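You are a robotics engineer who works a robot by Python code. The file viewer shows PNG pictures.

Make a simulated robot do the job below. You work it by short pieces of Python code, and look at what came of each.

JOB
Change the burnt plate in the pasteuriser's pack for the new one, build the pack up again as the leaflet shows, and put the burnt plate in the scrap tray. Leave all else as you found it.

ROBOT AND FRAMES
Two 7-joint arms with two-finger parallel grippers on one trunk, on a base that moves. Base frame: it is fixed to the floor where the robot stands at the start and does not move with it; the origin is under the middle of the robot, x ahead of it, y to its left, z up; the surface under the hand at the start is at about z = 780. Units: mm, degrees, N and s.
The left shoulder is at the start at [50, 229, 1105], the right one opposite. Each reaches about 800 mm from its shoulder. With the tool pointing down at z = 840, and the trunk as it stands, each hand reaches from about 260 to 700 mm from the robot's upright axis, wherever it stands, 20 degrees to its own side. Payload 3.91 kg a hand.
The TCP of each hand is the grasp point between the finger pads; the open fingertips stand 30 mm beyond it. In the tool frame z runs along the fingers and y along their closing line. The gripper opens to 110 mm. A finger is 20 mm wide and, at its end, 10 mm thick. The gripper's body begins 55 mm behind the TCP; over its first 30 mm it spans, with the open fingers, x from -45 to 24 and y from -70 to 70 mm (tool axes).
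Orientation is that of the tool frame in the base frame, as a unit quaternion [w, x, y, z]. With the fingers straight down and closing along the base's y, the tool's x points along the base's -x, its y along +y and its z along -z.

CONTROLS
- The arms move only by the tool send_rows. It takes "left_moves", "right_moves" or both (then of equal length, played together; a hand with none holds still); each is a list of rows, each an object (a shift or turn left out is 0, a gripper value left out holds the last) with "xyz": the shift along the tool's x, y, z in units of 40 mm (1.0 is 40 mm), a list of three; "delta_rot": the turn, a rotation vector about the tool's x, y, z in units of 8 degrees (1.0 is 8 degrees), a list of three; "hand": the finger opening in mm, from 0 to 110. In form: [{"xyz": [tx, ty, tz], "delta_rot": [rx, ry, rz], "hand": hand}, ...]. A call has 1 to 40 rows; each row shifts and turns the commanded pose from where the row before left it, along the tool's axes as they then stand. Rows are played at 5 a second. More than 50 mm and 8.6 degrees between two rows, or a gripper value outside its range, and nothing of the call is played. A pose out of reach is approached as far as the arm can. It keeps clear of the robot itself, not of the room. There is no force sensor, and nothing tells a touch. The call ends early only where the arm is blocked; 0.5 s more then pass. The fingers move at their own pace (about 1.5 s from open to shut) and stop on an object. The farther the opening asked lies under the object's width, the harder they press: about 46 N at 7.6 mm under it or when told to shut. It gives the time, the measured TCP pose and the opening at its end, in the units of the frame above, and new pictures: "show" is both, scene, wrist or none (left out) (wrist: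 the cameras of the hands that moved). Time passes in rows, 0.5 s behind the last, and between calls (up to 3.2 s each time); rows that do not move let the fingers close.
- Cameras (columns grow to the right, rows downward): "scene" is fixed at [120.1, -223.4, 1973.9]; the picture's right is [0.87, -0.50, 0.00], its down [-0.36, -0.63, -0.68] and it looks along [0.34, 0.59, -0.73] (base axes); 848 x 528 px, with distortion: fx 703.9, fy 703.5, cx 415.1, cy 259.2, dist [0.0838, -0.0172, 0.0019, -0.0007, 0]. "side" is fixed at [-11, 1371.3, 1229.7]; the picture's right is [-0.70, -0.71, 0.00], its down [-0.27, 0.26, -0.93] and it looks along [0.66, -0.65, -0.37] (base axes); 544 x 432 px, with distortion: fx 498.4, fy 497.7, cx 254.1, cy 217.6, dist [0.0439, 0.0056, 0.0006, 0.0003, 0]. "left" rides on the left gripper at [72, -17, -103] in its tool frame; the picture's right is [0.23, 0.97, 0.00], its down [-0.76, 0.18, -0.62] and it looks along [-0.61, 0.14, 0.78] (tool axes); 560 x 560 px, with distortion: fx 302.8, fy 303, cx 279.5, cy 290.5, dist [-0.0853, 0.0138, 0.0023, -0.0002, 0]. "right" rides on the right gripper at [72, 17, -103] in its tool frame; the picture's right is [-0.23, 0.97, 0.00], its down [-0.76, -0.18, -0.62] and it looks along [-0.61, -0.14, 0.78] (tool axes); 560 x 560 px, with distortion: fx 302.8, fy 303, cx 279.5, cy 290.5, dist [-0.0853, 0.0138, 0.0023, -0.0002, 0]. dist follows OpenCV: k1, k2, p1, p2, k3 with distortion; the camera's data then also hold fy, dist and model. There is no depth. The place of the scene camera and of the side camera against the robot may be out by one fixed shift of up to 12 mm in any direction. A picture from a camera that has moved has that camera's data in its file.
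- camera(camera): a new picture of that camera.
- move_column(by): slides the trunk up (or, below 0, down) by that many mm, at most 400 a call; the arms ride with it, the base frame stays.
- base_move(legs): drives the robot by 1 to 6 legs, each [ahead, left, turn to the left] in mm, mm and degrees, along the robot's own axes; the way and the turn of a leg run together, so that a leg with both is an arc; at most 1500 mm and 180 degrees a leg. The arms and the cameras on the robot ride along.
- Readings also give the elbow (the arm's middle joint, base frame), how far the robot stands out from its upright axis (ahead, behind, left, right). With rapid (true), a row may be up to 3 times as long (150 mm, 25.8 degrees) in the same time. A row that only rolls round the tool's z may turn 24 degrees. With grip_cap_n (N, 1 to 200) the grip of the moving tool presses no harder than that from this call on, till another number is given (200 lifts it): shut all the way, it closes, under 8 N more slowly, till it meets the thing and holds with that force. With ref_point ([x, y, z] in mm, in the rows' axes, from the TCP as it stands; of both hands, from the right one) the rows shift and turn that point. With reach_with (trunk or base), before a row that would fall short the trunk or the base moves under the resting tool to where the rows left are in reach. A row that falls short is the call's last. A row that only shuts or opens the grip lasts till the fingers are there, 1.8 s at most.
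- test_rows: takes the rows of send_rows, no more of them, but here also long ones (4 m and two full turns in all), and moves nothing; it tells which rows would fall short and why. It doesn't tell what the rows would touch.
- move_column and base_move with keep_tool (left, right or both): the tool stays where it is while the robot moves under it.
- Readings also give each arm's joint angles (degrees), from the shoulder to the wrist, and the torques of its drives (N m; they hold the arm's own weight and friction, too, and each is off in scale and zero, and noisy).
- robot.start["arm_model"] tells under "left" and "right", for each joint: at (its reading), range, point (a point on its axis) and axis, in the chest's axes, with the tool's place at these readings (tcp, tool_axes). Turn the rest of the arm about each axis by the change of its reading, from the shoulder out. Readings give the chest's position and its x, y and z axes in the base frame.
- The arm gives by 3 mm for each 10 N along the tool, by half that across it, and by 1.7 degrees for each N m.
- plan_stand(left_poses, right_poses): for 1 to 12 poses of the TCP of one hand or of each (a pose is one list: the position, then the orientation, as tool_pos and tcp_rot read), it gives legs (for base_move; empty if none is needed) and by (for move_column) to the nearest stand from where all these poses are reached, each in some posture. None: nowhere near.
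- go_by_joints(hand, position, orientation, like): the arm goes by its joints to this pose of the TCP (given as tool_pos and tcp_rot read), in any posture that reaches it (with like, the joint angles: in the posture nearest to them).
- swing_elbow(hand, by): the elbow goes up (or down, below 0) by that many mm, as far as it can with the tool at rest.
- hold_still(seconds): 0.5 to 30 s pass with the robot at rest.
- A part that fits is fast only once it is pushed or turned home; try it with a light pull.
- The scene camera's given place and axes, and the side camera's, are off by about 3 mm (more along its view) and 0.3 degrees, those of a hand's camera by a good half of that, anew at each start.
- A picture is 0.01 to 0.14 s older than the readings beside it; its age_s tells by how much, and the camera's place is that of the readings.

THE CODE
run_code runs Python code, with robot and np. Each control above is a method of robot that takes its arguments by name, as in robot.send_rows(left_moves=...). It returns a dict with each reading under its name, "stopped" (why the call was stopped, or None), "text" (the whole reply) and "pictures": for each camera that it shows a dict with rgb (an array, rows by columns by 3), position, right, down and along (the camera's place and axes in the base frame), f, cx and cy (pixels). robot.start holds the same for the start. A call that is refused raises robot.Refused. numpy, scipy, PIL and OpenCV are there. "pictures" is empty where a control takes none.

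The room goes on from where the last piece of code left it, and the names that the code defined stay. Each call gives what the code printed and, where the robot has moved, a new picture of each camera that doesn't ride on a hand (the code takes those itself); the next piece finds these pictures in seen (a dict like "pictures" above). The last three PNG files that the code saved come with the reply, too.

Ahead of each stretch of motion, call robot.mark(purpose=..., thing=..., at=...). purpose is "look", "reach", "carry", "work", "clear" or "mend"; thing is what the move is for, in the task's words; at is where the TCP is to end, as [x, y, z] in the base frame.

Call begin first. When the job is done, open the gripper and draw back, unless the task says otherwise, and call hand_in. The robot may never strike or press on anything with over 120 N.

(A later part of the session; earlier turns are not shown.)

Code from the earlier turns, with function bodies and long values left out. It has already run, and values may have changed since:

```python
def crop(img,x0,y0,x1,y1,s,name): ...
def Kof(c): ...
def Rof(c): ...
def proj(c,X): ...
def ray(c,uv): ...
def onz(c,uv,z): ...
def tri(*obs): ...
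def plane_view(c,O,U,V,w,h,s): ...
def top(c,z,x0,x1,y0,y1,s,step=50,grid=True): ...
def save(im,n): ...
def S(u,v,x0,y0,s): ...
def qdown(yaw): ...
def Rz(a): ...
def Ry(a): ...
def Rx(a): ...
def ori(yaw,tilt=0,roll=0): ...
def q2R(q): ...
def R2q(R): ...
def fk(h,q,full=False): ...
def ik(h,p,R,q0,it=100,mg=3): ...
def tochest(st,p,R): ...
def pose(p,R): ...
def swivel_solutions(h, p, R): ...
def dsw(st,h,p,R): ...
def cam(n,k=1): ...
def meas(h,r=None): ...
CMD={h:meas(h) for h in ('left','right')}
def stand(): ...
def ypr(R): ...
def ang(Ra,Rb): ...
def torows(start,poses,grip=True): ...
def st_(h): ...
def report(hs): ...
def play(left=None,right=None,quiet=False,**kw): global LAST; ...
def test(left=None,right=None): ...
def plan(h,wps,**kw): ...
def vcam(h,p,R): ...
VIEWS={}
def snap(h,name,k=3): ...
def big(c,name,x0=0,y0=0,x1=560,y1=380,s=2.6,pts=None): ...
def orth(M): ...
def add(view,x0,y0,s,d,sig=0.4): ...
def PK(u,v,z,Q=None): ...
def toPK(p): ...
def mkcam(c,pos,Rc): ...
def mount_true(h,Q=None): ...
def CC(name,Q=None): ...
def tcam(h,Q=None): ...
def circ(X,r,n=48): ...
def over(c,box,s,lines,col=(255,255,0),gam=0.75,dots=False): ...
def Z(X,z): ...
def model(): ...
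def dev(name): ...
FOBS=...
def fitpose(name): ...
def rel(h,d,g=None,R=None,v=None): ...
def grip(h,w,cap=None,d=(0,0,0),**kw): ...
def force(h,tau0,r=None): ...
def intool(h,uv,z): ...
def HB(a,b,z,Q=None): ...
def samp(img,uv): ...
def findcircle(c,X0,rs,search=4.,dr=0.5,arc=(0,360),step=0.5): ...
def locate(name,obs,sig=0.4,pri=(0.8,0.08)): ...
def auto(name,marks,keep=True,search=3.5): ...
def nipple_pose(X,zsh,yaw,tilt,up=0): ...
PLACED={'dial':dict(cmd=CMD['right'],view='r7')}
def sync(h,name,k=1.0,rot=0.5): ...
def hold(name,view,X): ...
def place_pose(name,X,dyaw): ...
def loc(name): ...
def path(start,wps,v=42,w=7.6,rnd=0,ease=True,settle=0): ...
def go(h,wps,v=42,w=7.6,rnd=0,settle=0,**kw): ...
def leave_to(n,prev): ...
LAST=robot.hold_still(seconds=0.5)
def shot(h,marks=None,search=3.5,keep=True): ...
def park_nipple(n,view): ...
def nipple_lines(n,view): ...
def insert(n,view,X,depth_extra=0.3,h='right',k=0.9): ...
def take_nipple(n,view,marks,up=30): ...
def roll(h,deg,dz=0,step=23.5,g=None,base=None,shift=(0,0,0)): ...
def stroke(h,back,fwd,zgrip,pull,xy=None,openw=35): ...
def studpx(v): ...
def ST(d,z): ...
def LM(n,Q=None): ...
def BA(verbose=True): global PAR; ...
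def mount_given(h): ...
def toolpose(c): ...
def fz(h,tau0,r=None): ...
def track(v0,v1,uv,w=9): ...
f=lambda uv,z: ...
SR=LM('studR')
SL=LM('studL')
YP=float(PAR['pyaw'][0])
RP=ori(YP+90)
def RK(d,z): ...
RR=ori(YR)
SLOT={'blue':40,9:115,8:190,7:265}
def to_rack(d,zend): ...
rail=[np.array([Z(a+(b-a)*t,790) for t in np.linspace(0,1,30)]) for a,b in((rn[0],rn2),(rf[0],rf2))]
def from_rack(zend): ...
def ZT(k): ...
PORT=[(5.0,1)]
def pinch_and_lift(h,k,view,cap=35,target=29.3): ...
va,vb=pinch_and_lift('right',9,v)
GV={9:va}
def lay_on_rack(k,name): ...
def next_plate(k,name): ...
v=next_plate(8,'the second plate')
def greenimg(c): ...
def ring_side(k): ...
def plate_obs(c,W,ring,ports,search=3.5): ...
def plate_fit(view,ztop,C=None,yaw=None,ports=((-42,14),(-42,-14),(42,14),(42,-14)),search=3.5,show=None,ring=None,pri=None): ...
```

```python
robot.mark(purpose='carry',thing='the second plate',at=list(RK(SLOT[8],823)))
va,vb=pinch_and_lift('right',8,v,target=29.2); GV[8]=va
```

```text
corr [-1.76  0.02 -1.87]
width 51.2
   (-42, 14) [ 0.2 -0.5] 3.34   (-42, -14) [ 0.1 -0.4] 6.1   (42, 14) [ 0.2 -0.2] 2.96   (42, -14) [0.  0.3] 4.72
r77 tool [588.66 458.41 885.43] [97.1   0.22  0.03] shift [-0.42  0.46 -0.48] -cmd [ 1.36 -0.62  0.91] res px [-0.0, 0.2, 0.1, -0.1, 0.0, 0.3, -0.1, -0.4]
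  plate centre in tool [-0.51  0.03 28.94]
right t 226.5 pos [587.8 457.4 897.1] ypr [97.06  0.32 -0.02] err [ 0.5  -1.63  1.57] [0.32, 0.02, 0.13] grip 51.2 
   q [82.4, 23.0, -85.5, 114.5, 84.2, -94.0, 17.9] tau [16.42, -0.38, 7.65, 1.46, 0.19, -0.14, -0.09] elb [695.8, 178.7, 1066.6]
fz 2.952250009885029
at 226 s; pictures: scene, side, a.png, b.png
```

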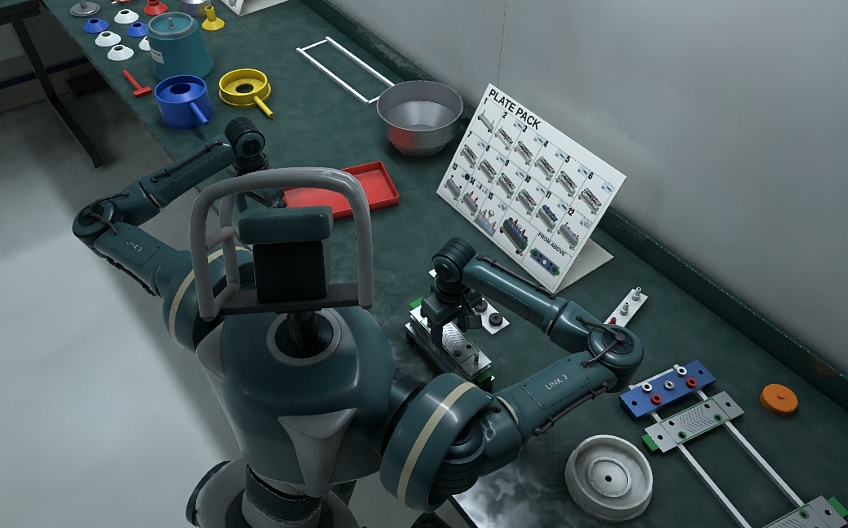

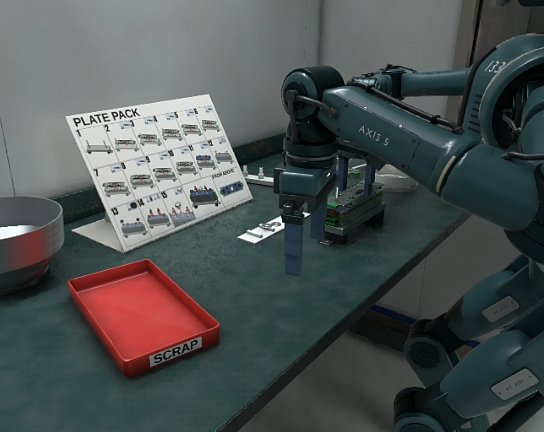

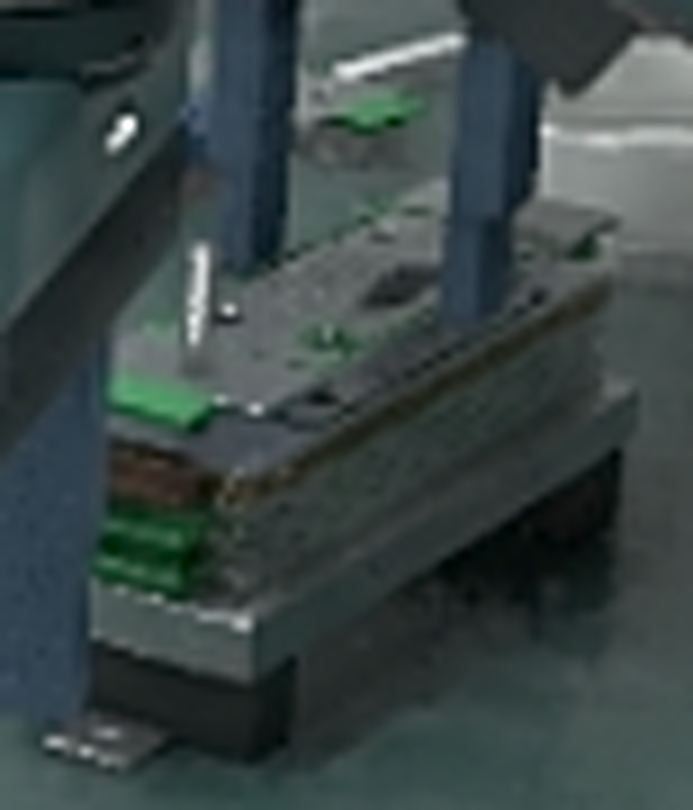

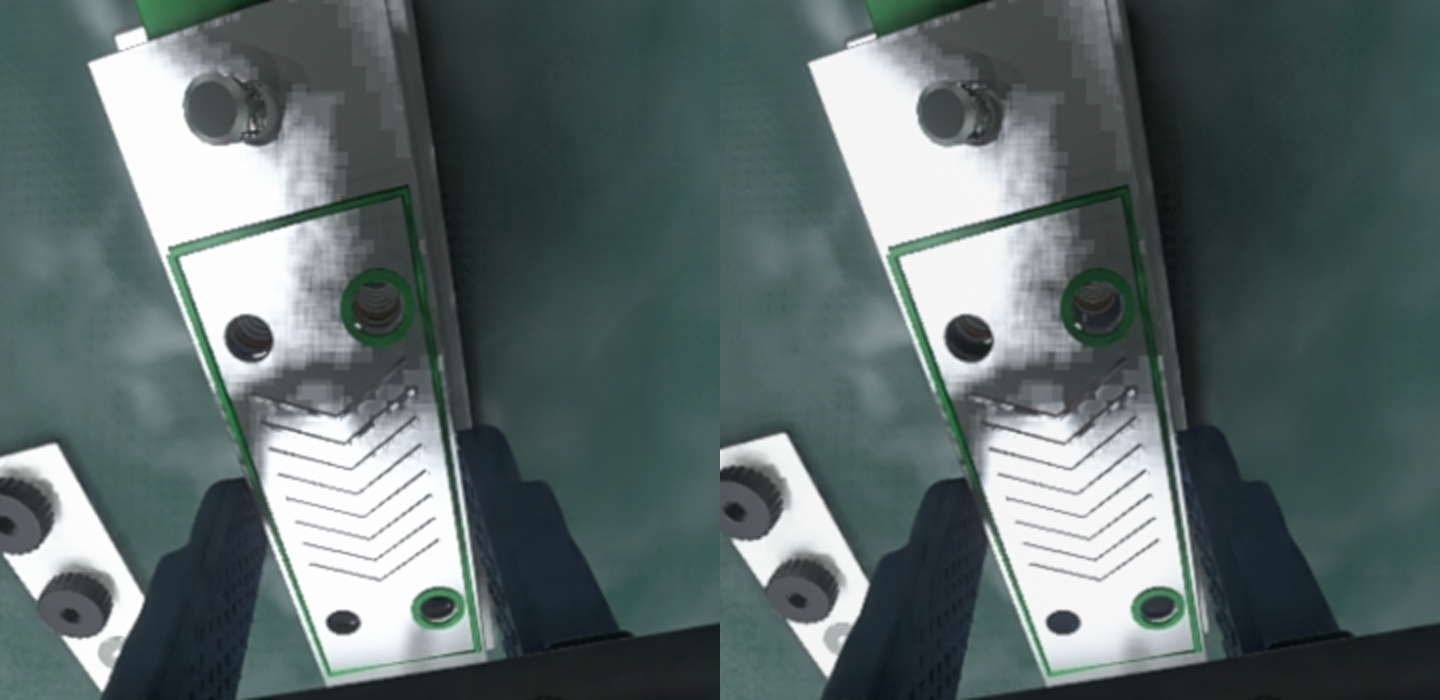

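```python
lay_on_rack(8,'the second plate')
v=next_plate(7,'the third plate')
```

```text
over rack [909.11  33.87 829.37] [ 2.49 -1.92 -1.63]
right t 233.0 pos [907.8  34.1 824.3] ypr [-3.67 -0.01  0.23] err [ 1.18 -1.68 -0.33] [0.23, -0.01, 0.16] grip 51.2 
   q [70.7, 67.0, -78.8, 63.1, 86.5, -80.7, 23.3] tau [13.42, 3.3, 6.9, 0.66, 0.16, -0.04, -0.06] elb [624.6, -45.1, 1064.2]
fz -1.268989695022503
right t 233.7 pos [908.2  36.2 823.7] ypr [-3.9   0.11  0.12] err [1.58 0.42 0.27] [0.11, -0.12, -0.07] grip 51.2 
   q [74.0, 67.1, -83.4, 63.3, 88.2, -79.8, 23.6] tau [12.43, 3.76, 6.54, 0.55, 0.16, 0.08, -0.12] elb [624.7, -42.9, 1069.7]
fz -3.077140509073294
[908.95  35.38 823.38]
   (-42, 14) [-0.3  0.4] 6.0   (-42, -14) [-0.4 -0.1] 1.72   (42, 14) [-0.3  1. ] 4.31   (42, -14) [-0.5  0.5] 2.97
r81 tool [590.18 459.95 895.5 ] [97.08  0.24  0.11] shift [ 0.26  0.23 -1.02] -cmd [ 1.64  0.93 -1.  ] res px [-0.2, -0.4, 0.1, 0.6, 0.0, -0.4, 0.0, 0.2]
  plate centre in tool [ 0.91  1.66 44.  ]
right t 240.0 pos [588.6 457.4 881.5] ypr [97.13  0.06 -0.41] err [ 0.07 -1.62  0.1 ] [0.11, -0.4, 0.2] grip 61.5 
   q [82.3, 23.1, -87.5, 114.4, 83.0, -92.6, 17.9] tau [14.92, 0.47, 6.84, 1.82, 0.09, -0.01, -0.06] elb [695.1, 178.3, 1060.3]
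   (-42, 14) [0.8 0.4] 6.36   (-42, -14) [0.5 0.1] 2.12   (42, 14) [0.8 0.9] 4.73   (42, -14) [0.6 0.3] 2.99
r82 tool [588.32 457.42 880.68] [97.14 -0.06 -0.45] shift [-0.43 -0.03 -0.72] -cmd [-0.21 -1.6  -0.72] res px [0.1, -0.4, -0.2, 0.3, 0.1, -0.3, 0.1, 0.4]
  plate centre in tool [-1.6  -0.18 29.18]
at 240 s; pictures: scene, side, c.png, a.png
```

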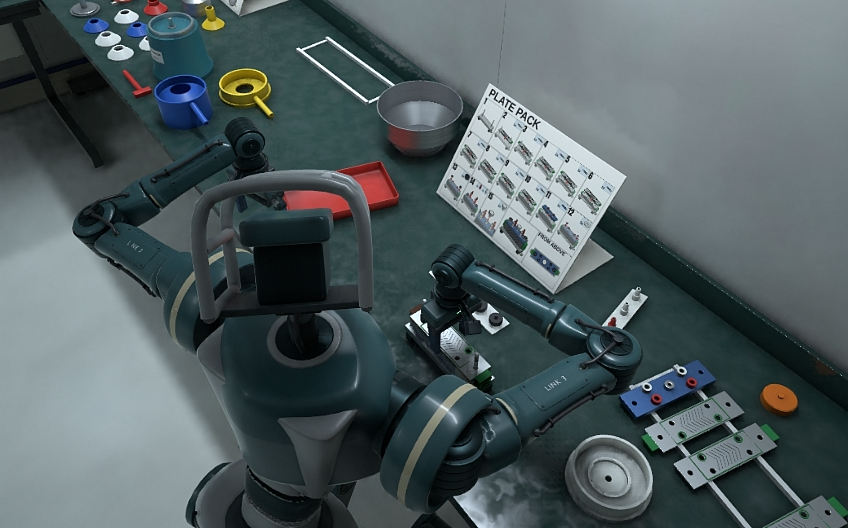

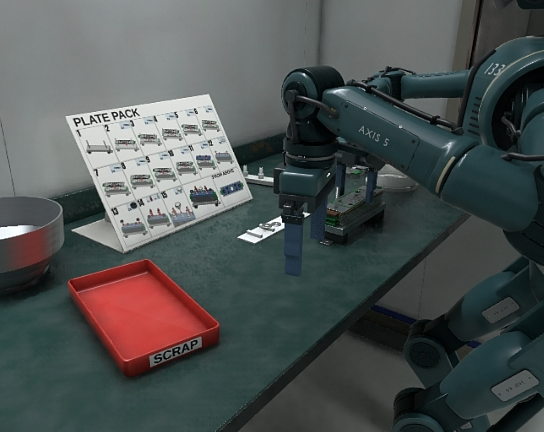

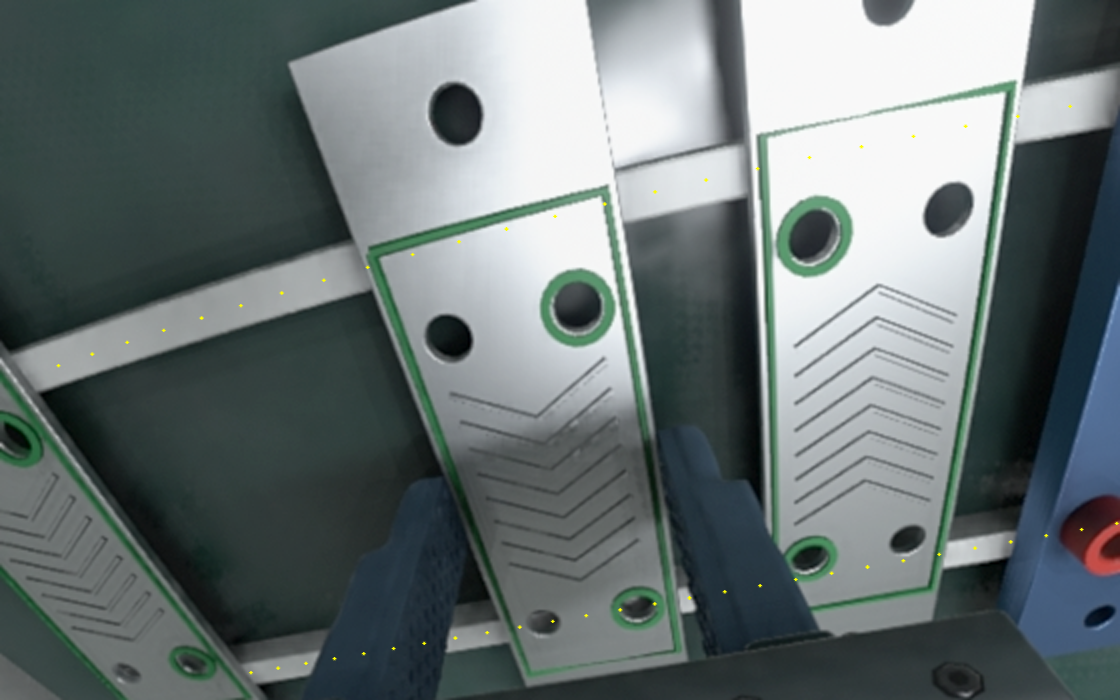

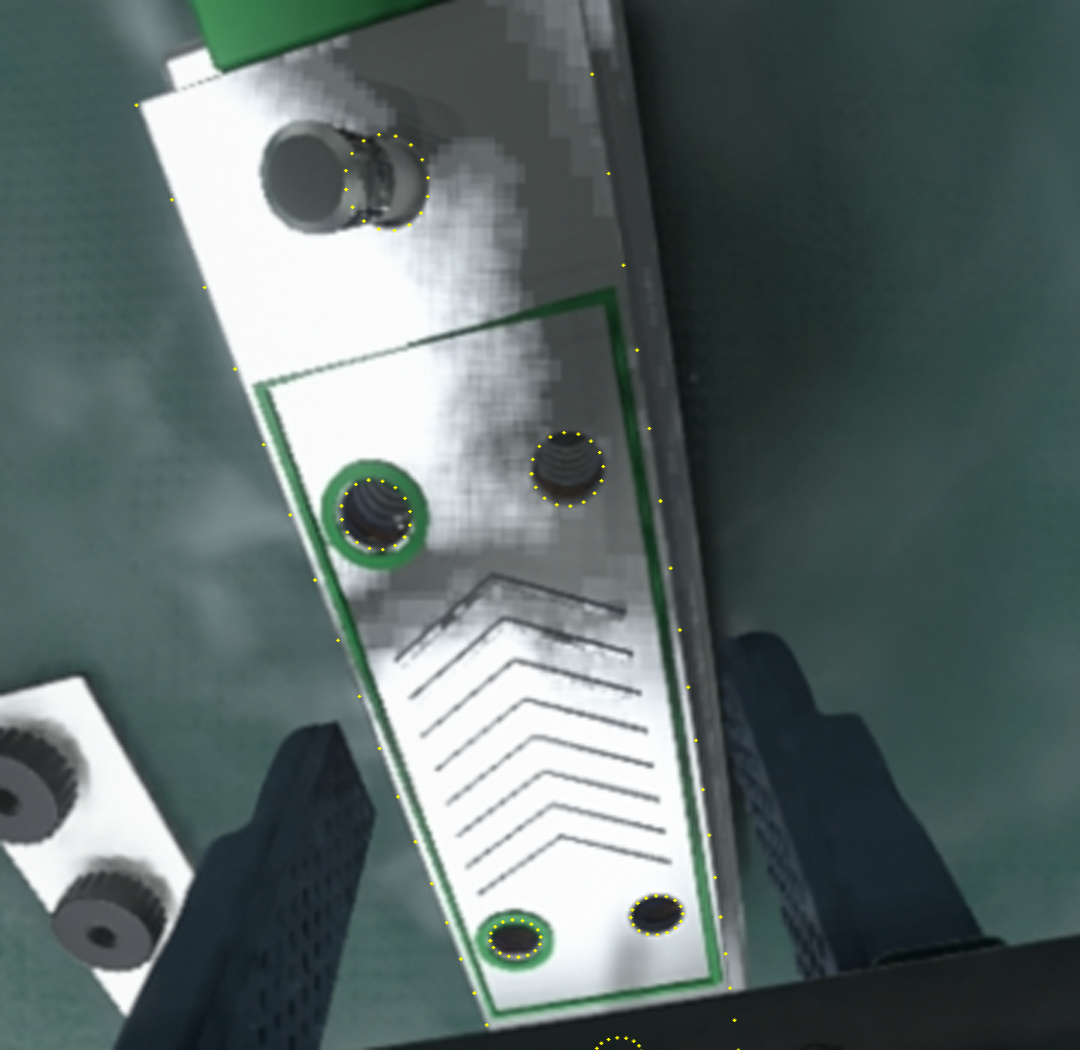

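```python
def pinch_and_lift(h,k,view,cap=35,target=29.2):
    p,R=VIEWS[view]['fit']; d=PK(0,0,ZT(k)+target)-p; dt=R.T@d; print('corr (tool)',dt)
    dt[0]=0 if abs(dt[0])<2 else dt[0]; dt[1]*=0.8; d=R@dt
    if np.linalg.norm(d)>0.7 or abs(d[2])>0.45: grip(h,0,cap,d=d,quiet=True)
    else: grip(h,0,cap,quiet=True)
    tau=np.array(LAST[h+'_joint torques']); print('width',LAST[h+'_grip_width'])
    va=shot(h); plate_fit(va,ZT(k))
    go(h,[rel(h,(0,0,11))],v=4); print('fz',fz(h,tau))
    vb=shot(h); cs=cam('side',4)
    save(over(cs,(315,160,392,250),9,[]),'a.png'); save(np.hstack([over(VIEWS[k_],(100,0,460,350),2,[],gam=.9) for k_ in(va,vb)]),'b.png')
    return va,vb
robot.mark(purpose='carry',thing='the third plate',at=list(RK(SLOT[7],823)))
va,vb=pinch_and_lift('right',7,v); GV[7]=va
# the left hand's way to the burnt plate and on to the tray, only tested
CMD['left']=meas('left'); print(CMD['left'][0],ypr(CMD['left'][1]),LAST['left_joint angles'],stand())
print(onz(CC('scene'),(279,184),805),onz(CC('scene'),(381,161),805),onz(CC('scene'),(399,195),805),onz(CC('scene'),(293,224),805))
for a,b in [((279,184),(126,363)),((381,161),(68,282)),((399,195),(148,260)),((293,224),(219,323))]: print(tri((CC('scene'),a),(CC('side'),b)))
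```

```text
corr (tool) [-1.56 -0.41 -0.02]
width 50.9
   (-42, 14) [0.8 0.4] 6.25   (-42, -14) [ 0.7 -0.2] 1.76   (42, 14) [0.8 0.8] 4.63   (42, -14) [0.6 0.3] 3.0
r83 tool [588.36 457.45 880.61] [97.09 -0.07 -0.45] shift [-0.49  0.05 -0.74] -cmd [-0.17 -1.57 -0.79] res px [-0.2, -0.6, 0.1, 0.7, 0.1, -0.3, 0.0, 0.2]
  plate centre in tool [-1.57 -0.13 29.11]
right t 242.1 pos [589.6 457.5 893. ] ypr [97.06  0.06 -0.41] err [ 1.07 -1.52  0.6 ] [0.11, -0.4, 0.13] grip 50.9 
   q [83.4, 23.0, -86.3, 114.5, 84.5, -93.6, 18.0] tau [15.93, -0.39, 7.46, 1.08, 0.2, -0.16, -0.07] elb [699.7, 174.9, 1068.0]
fz 2.714890701543978
[381.2 879.7 957.6] [24.01 -0.    0.  ] [-2.9, 81.8, 17.8, 115.7, 88.9, -106.9, 24.1] (249.5, 343.2, np.float64(23.947944979359914), 1099.4)
[ 494.91 1110.98  805.  ] [ 759.35 1063.96  805.  ] [735.73 925.4  805.  ] [467.85 960.87 805.  ]
(array([ 493.67, 1108.32,  806.58]), [0.8, 0.8])
(array([ 758.36, 1062.68,  805.12]), [1.0, 1.0])
(array([731.41, 919.59, 807.9 ]), [2.8, 2.8])
(array([470.42, 961.73, 807.24]), [3.5, 3.5])
at 242 s; pictures: scene, side, a.png, b.png
```

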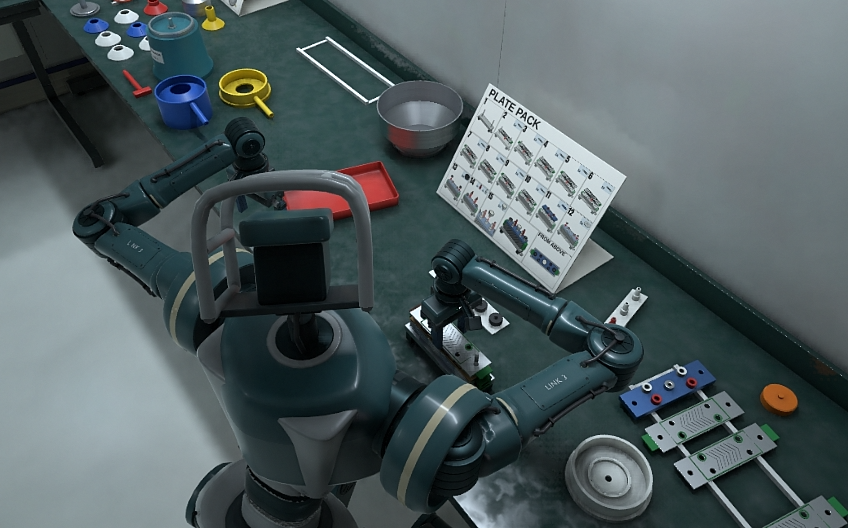

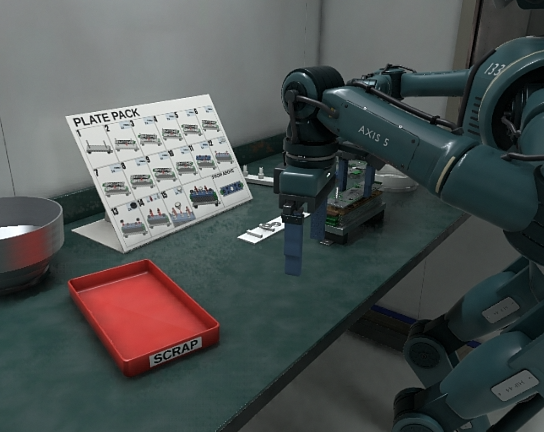

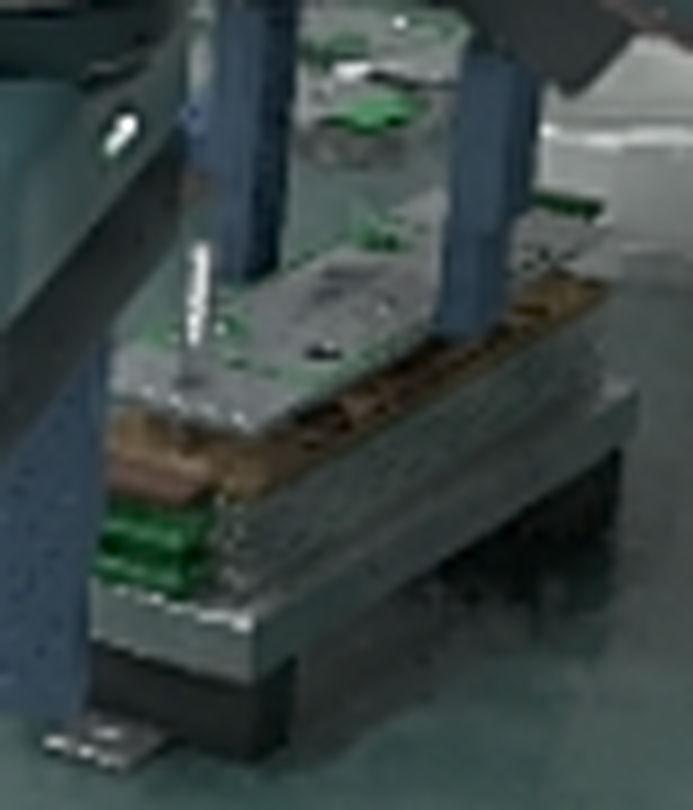

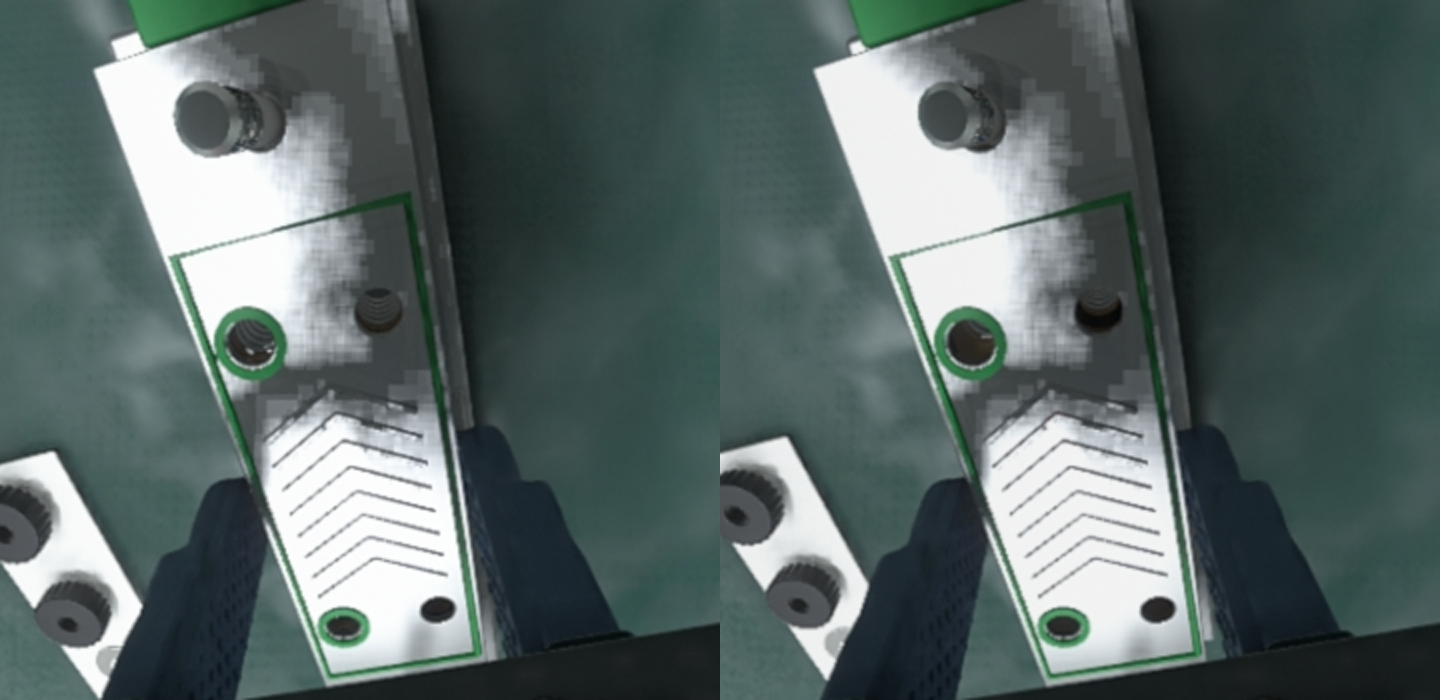

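```python
RL=ori(YP-90)
def pad(h,ps,n): return [st_(h)]*n+ps
pr=plan('right',to_rack(SLOT[7],831),rnd=0.8)
pl=plan('left',[(PK(170,-35,962),ori(-45),75),(PK(20,0,958),RL,64),(PK(0,0,925),RL,64,20)],rnd=0.8)
print(len(pr),len(pl)); test(left=pl,right=pr)
pl=pad('left',pl,max(0,len(pr)-len(pl)+1))
dmin=min(np.linalg.norm(a[0]-b[0]) for a,b in zip(pl,pr+[pr[-1]]*5)); print('closest',dmin)
TR=np.array([602,1000,0.]); RT=ori(-9.7)
tt=path(pl[-1],[(PK(0,0,876),RL),(PK(0,0,950),RL),(Z(TR,930),RT),(Z(TR,816),RT)],v=48,w=8.4,ease=False)
print(robot.test_rows(left_moves=torows(st_('left'),pl[-len(plan('left',[(PK(170,-35,962),ori(-45),75),(PK(20,0,958),RL,64),(PK(0,0,925),RL,64,20)])):]+tt))['text'])
```

```text
28 18
left 18 left hand would fall short: row 12, 13, 14, 15, 16, 17, 18 (row 12: joint 1, 2 at its end (1 is at the shoulder); short by 16.0 mm and 4.0 degrees; the last pose is in reach with the trunk moved by -150.0 mm; with reach_with the robot looks for a place from which the rows are in reach)
right 28 every row is in reach
closest 469.4617345730659
left hand would fall short: row 12, 13, 14, 15, 16, 17, 18, 19 (row 12: joint 1, 2 at its end (1 is at the shoulder); short by 16.0 mm and 4.0 degrees; another posture of the arm reaches the last pose; with reach_with the robot looks for a place from which the rows are in reach)
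at 242 s; pictures: scene, side
```

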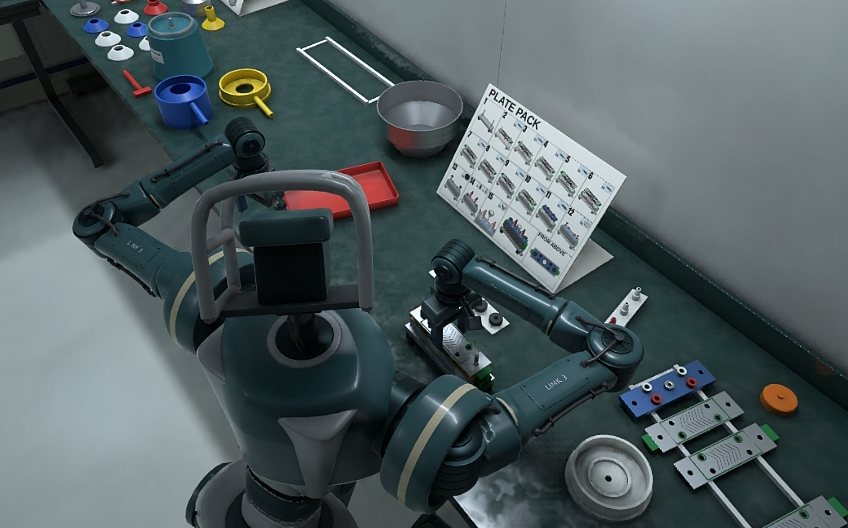

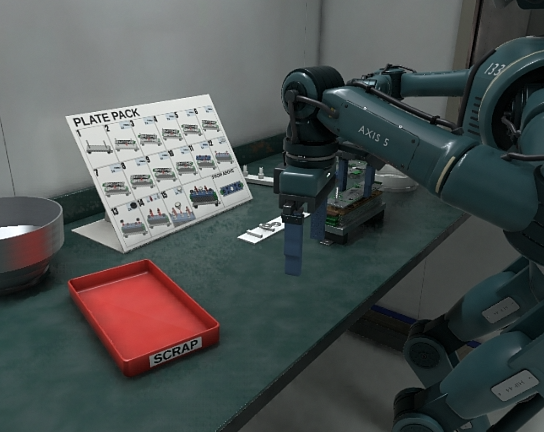

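```python
q0=np.array(LAST['left_joint angles'])
for via in [[(np.array([560,850,965.]),ori(5),90)],[(np.array([600,800,965.]),ori(-10),90)],[(np.array([640,750,975.]),ori(-20),90)],[(np.array([520,900,1000.]),ori(10),90),(np.array([620,720,1000.]),ori(-30),90)],[(np.array([560,780,1010.]),ori(-10),90)]]:
    pl=plan('left',via+[(PK(130,10,965),ori(-60),75),(PK(15,0,955),RL,64),(PK(0,0,925),RL,64,20)],rnd=0.8)
    q=q0.copy(); qs=[]
    for p_,R_,g_ in pl: q,e=ik('left',*tochest(stand(),p_,R_),q); qs.append(q)
    print(via[0][0],len(pl),qs[len(qs)//2].round(),q.round(),round(e,1)); test(left=pl)
q,e=ik('left',*tochest(stand(),PK(0,0,900),RL),[80,25,-80,110,85,-95,-10]); print(q,e)
```

```text
[560. 850. 965.] 20 [-51. 144.  51. 108. 117. -69.  -6.] [-63. 144.  68. 127. 103. -54. -22.] 108.8
left 20 left hand would fall short: row 14, 15, 16, 17, 18, 19, 20 (row 14: joint 1, 2 at its end (1 is at the shoulder); short by 16.0 mm and 4.0 degrees; the last pose is in reach with the trunk moved by -150.0 mm; with reach_with the robot looks for a place from which the rows are in reach)
[600. 800. 965.] 19 [-55. 144.  54. 104. 115. -72.  -7.] [-63. 144.  68. 127. 103. -54. -22.] 108.8
left 19 left hand would fall short: row 13, 14, 15, 16, 17, 18, 19 (row 13: joint 1, 2 at its end (1 is at the shoulder); short by 18.0 mm and 4.0 degrees; the last pose is in reach with the trunk moved by -150.0 mm; with reach_with the robot looks for a place from which the rows are in reach)
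[640. 750. 975.] 19 [-63. 144.  65.  98. 110. -79.  -5.] [-63. 144.  68. 127. 103. -54. -22.] 108.8
left 19 left hand would fall short: row 13, 14, 15, 16, 17, 18, 19 (row 13: joint 1, 2 at its end (1 is at the shoulder); short by 26.0 mm and 6.0 degrees; the last pose is in reach with the trunk moved by -150.0 mm; with reach_with the robot looks for a place from which the rows are in reach)
[ 520.  900. 1000.] 19 [-58. 144.  62.  96. 115. -80.  -8.] [-63. 144.  68. 127. 103. -54. -22.] 108.8
left 19 left hand would fall short: row 13, 14, 15, 16, 17, 18, 19 (row 13: joint 1, 2 at its end (1 is at the shoulder); short by 17.0 mm and 3.0 degrees; the last pose is in reach with the trunk moved by -150.0 mm; with reach_with the robot looks for a place from which the rows are in reach)
[ 560.  780. 1010.] 18 [-54. 144.  58. 109. 115. -74.  -6.] [-63. 144.  68. 127. 103. -54. -22.] 108.8
left 18 left hand would fall short: row 12, 13, 14, 15, 16, 17, 18 (row 12: joint 1, 2 at its end (1 is at the shoulder); short by 9.0 mm and 2.0 degrees; the last pose is in reach with the trunk moved by -150.0 mm; with reach_with the robot looks for a place from which the rows are in reach)
[ 81.58  10.72 -83.51 105.11  83.22 -96.85 -13.49] 0.09881158157549583
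at 242 s; pictures: scene, side
```

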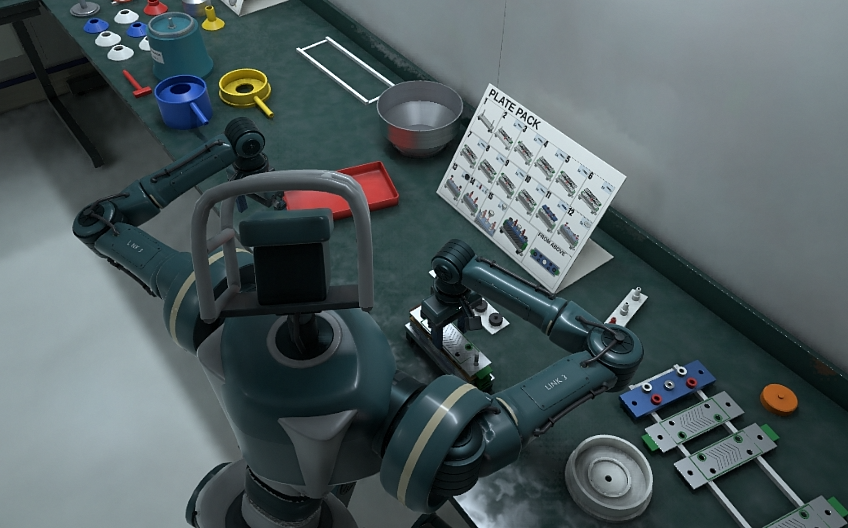

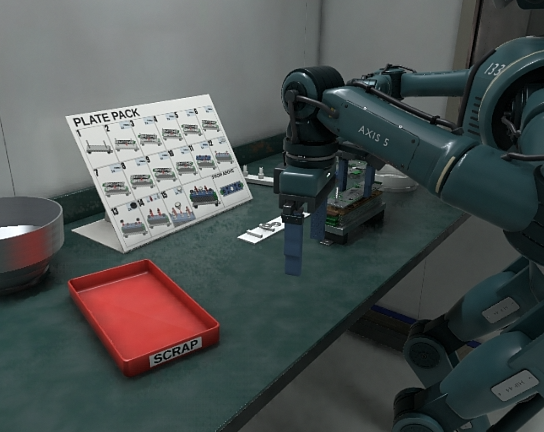

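```python
pT=PK(0,0,975); qT,e=ik('left',*tochest(stand(),pT,RL),[82,15,-80,105,83,-97,-13]); print(qT,e)
st=stand()
for t in np.linspace(0,1,11):
    p_,R_,pts,_=fk('left',q0+(qT-q0)*t,True); w=lambda a:Rz(st[2])@a+[st[0],st[1],st[3]]
    print(round(t,1),w(p_).round(),ypr(Rz(st[2])@R_).round(),'elbow',w(pts[3]).round())
lay_on_rack(7,'the third plate')
```

```text
[  87.84    9.32  -75.89  103.79   91.21 -103.87  -12.66] 0.03840812571369368
0.0 [380. 880. 957.] [24.  0.  0.] elbow [  93.  861. 1060.]
0.1 [399. 860. 932.] [19.  0. -8.] elbow [ 106.  858. 1022.]
0.2 [430. 830. 913.] [ 13.   2. -15.] elbow [133. 855. 989.]
0.3 [467. 791. 904.] [  4.   5. -20.] elbow [170. 850. 964.]
0.4 [505. 745. 906.] [ -6.   9. -24.] elbow [215. 844. 949.]
0.5 [539. 693. 916.] [-17.  13. -24.] elbow [265. 835. 946.]
0.6 [566. 639. 932.] [-30.  16. -22.] elbow [317. 823. 956.]
0.7 [583. 585. 949.] [-44.  17. -17.] elbow [366. 807. 977.]
0.8 [591. 534. 964.] [-59.  15. -11.] elbow [ 410.  785. 1009.]
0.9 [592. 491. 972.] [-72.   9.  -5.] elbow [ 446.  759. 1048.]
1.0 [589. 459. 975.] [-83.   0.   0.] elbow [ 472.  727. 1093.]
over rack [901.23 -42.66 833.17] [-0.38 -3.61  2.17]
right t 249.1 pos [901.8 -40.2 823.4] ypr [-3.55  0.01 -0.23] err [ 0.19 -1.15  2.57] [-0.23, 0.01, 0.28] grip 50.9 
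   q [70.4, 71.6, -80.4, 56.9, 89.6, -79.0, 12.4] tau [12.47, 3.79, 5.84, 0.04, 0.13, -0.21, -0.07] elb [607.6, -62.6, 1068.6]
fz -0.9633135191017489
right t 249.5 pos [901.8 -39.9 823.3] ypr [-3.55  0.01 -0.34] err [ 0.19 -0.85  3.67] [-0.34, 0.01, 0.28] grip 50.9 
   q [70.3, 71.5, -80.4, 56.7, 89.5, -79.0, 12.4] tau [9.08, 3.49, 5.85, 0.4, 0.23, 0.11, -0.12] elb [607.6, -62.6, 1068.6]
fz -6.7831381100635175
[900.91 -40.1  822.53]
at 250 s; pictures: scene, side, c.png
```

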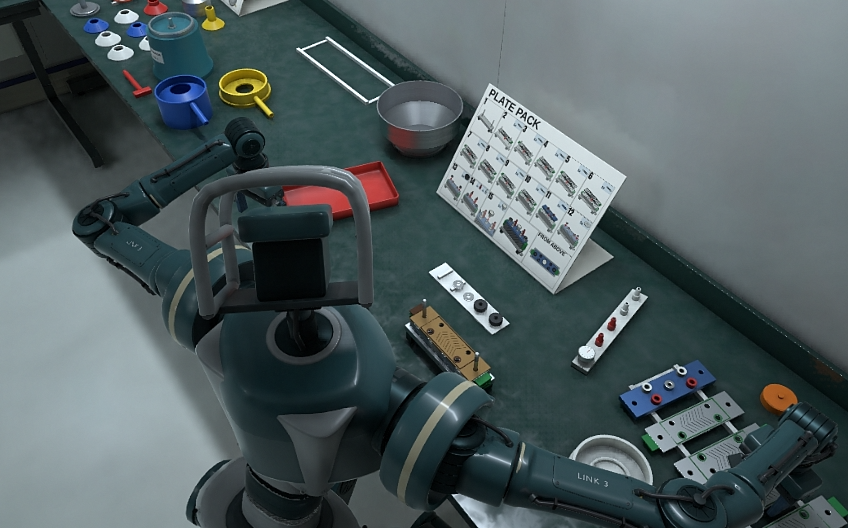

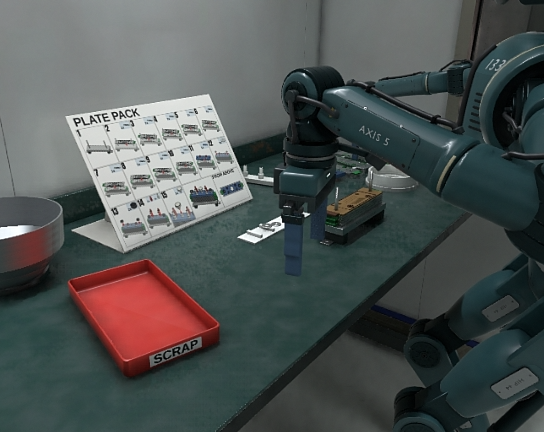

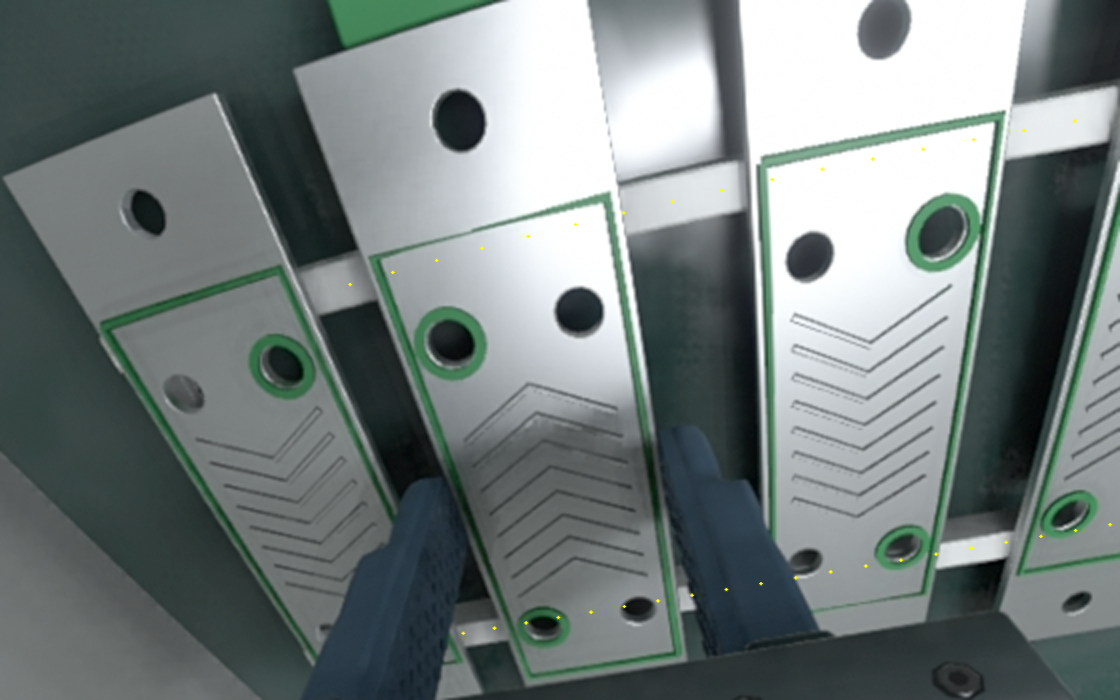

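```python
NEWC=np.array([897.3,-113.7,0]); ZR=790.2+4.3
robot.mark(purpose='reach',thing='the new plate',at=list(Z(NEWC,824)))
go('right',[rel('right',(0,0,32),v=20),(Z(NEWC,858),RR,61,25),(Z(NEWC,843),RR,61,15)],rnd=0.6)
robot.mark(purpose='reach',thing='the burnt plate',at=list(PK(0,0,876)))
pT=PK(10,0,995)
LAST=robot.go_by_joints(hand='left',position=[float(a) for a in pT],orientation=R2q(RL),like=[90,10,-74,104,93,-105,-13])
CMD['left']=(pT,RL); print(LAST['stopped']); report(['left','right'])
vl1=shot('left'); dev(vl1)
save(over(CC(vl1),(100,0,460,350),3.6,[circ(SL,3,12),circ(SR,3,12)]+[np.array([Z(LM(n),ZT(6))]) for n in('cNR','cFR','cNL','cFL')],dots=True,gam=.9),'a.png')
```

```text
right t 252.0 pos [ 896.8 -115.1  845.4] ypr [-4.01  0.11  0.  ] err [-0.5 -1.4  2.4] [-0.0, -0.11, -0.18] grip 61.3 
   q [71.0, 73.1, -77.1, 45.0, 89.9, -82.2, -0.8] tau [10.83, 4.54, 5.17, 0.78, 0.16, -0.02, -0.06] elb [603.3, -69.3, 1076.8]
None
left t 255.9 pos [586.5 469.1 995.2] ypr [-83.03   0.09   0.08] err [-0.83  0.15  0.2 ] [-0.08, -0.09, 0.04] grip 109.9 
   q [94.8, 12.1, -80.2, 104.2, 97.4, -99.2, -13.9] tau [12.92, 1.96, 7.36, 0.3, 0.0, 0.01, 0.11] elb [465.4, 738.0, 1131.0]
right t 255.9 pos [ 896.8 -115.1  845.8] ypr [-4.13  0.11  0.  ] err [-0.5 -1.4  2.8] [-0.0, -0.11, -0.3] grip 61.3 
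   q [71.7, 73.3, -77.9, 45.1, 90.1, -82.4, -0.6] tau [10.34, 4.3, 5.66, 0.41, 0.13, -0.05, -0.09] elb [601.6, -69.7, 1074.5]
l87 campose [587.26 469.47 994.18] -cmd [-0.07  0.53 -0.82] [0.08 0.09 0.02] | read-campose [-0.76 -0.37  1.02] [-0.15 -0.17  0.01]
at 256 s; pictures: scene, side, a.png
```

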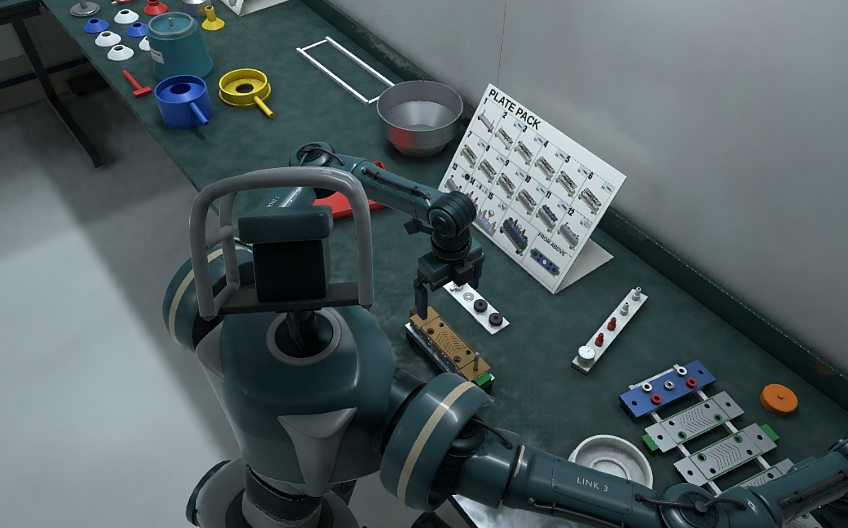

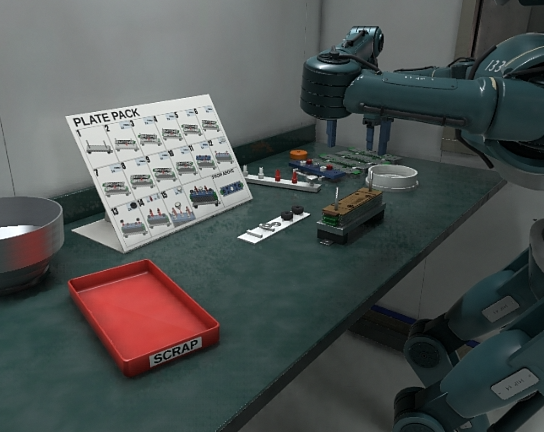

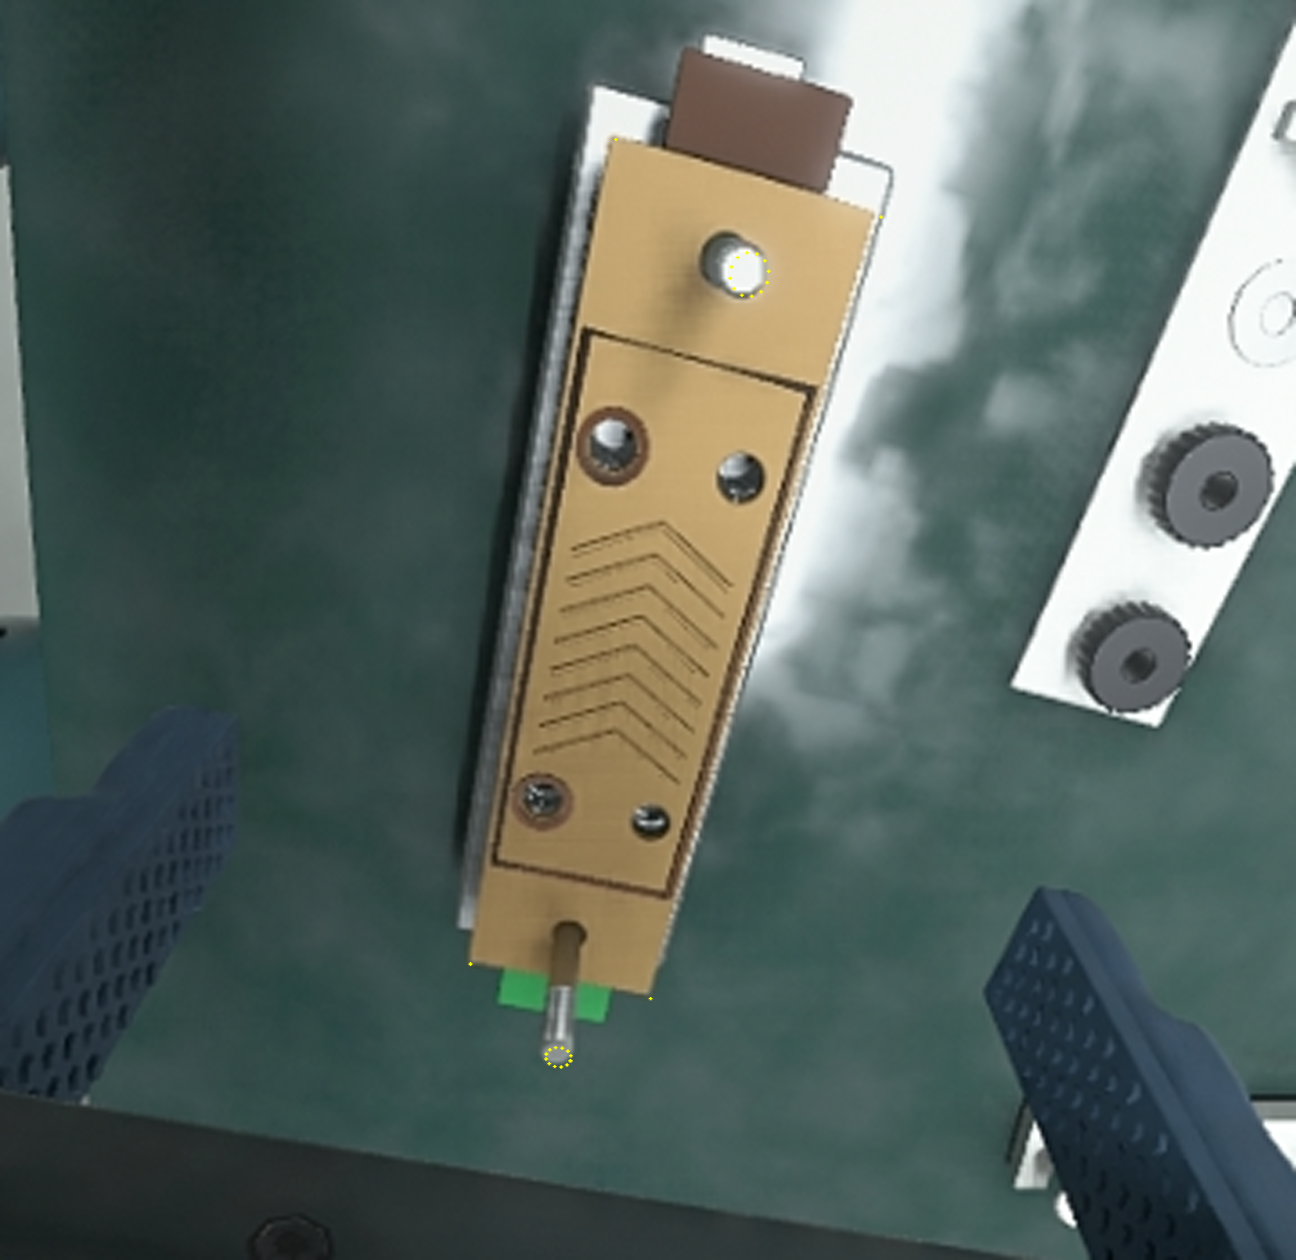

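```python
FOBS[:]=[o for o in FOBS if o[0]!='left']
FOBS+=[('left',110.,1,-1,S(238,714,100,0,3.6)),('left',110.,1,1,S(1040,886,100,0,3.6)),('left',110.,-1,1,S(983,993,100,0,3.6))]
add(vl1,100,0,3.6,dict(studL=(744,271),studR=(557,1054),sNR=(1011,686),sFR=(1159,727)),0.4)
go('left',[(PK(0,0,930),RL,64),(PK(0,0,ZT(6)+47),RL,62,15)],v=25)
vl2=shot('left'); dev(vl2)
save(over(CC(vl2),(130,0,460,350),3.8,[circ(SL,3,12),circ(SR,3,12)]+[np.array([Z(LM(n),ZT(6))]) for n in('cNR','cFR','cNL','cFL')],dots=True,gam=.7),'a.png')
save(over(VIEWS[vl1],(120,185,200,260),10,[],gam=.6),'b.png')
```

```text
left t 257.9 pos [588.  458.6 892.2] ypr [-83.19   0.08  -0.09] err [-0.53 -0.42 -1.3 ] [-0.09, 0.08, -0.12] grip 62.2 
   q [85.2, 11.1, -89.9, 105.0, 85.5, -90.4, -13.2] tau [12.83, 1.23, 7.36, 1.14, 0.08, -0.04, 0.03] elb [467.3, 732.6, 1083.4]
l88 campose [587.34 459.87 892.75] -cmd [-1.19  0.85 -0.75] [0.07 0.17 0.05] | read-campose [ 0.66 -1.27 -0.55] [-0.16 -0.1  -0.18]
at 258 s; pictures: scene, side, a.png, b.png
```

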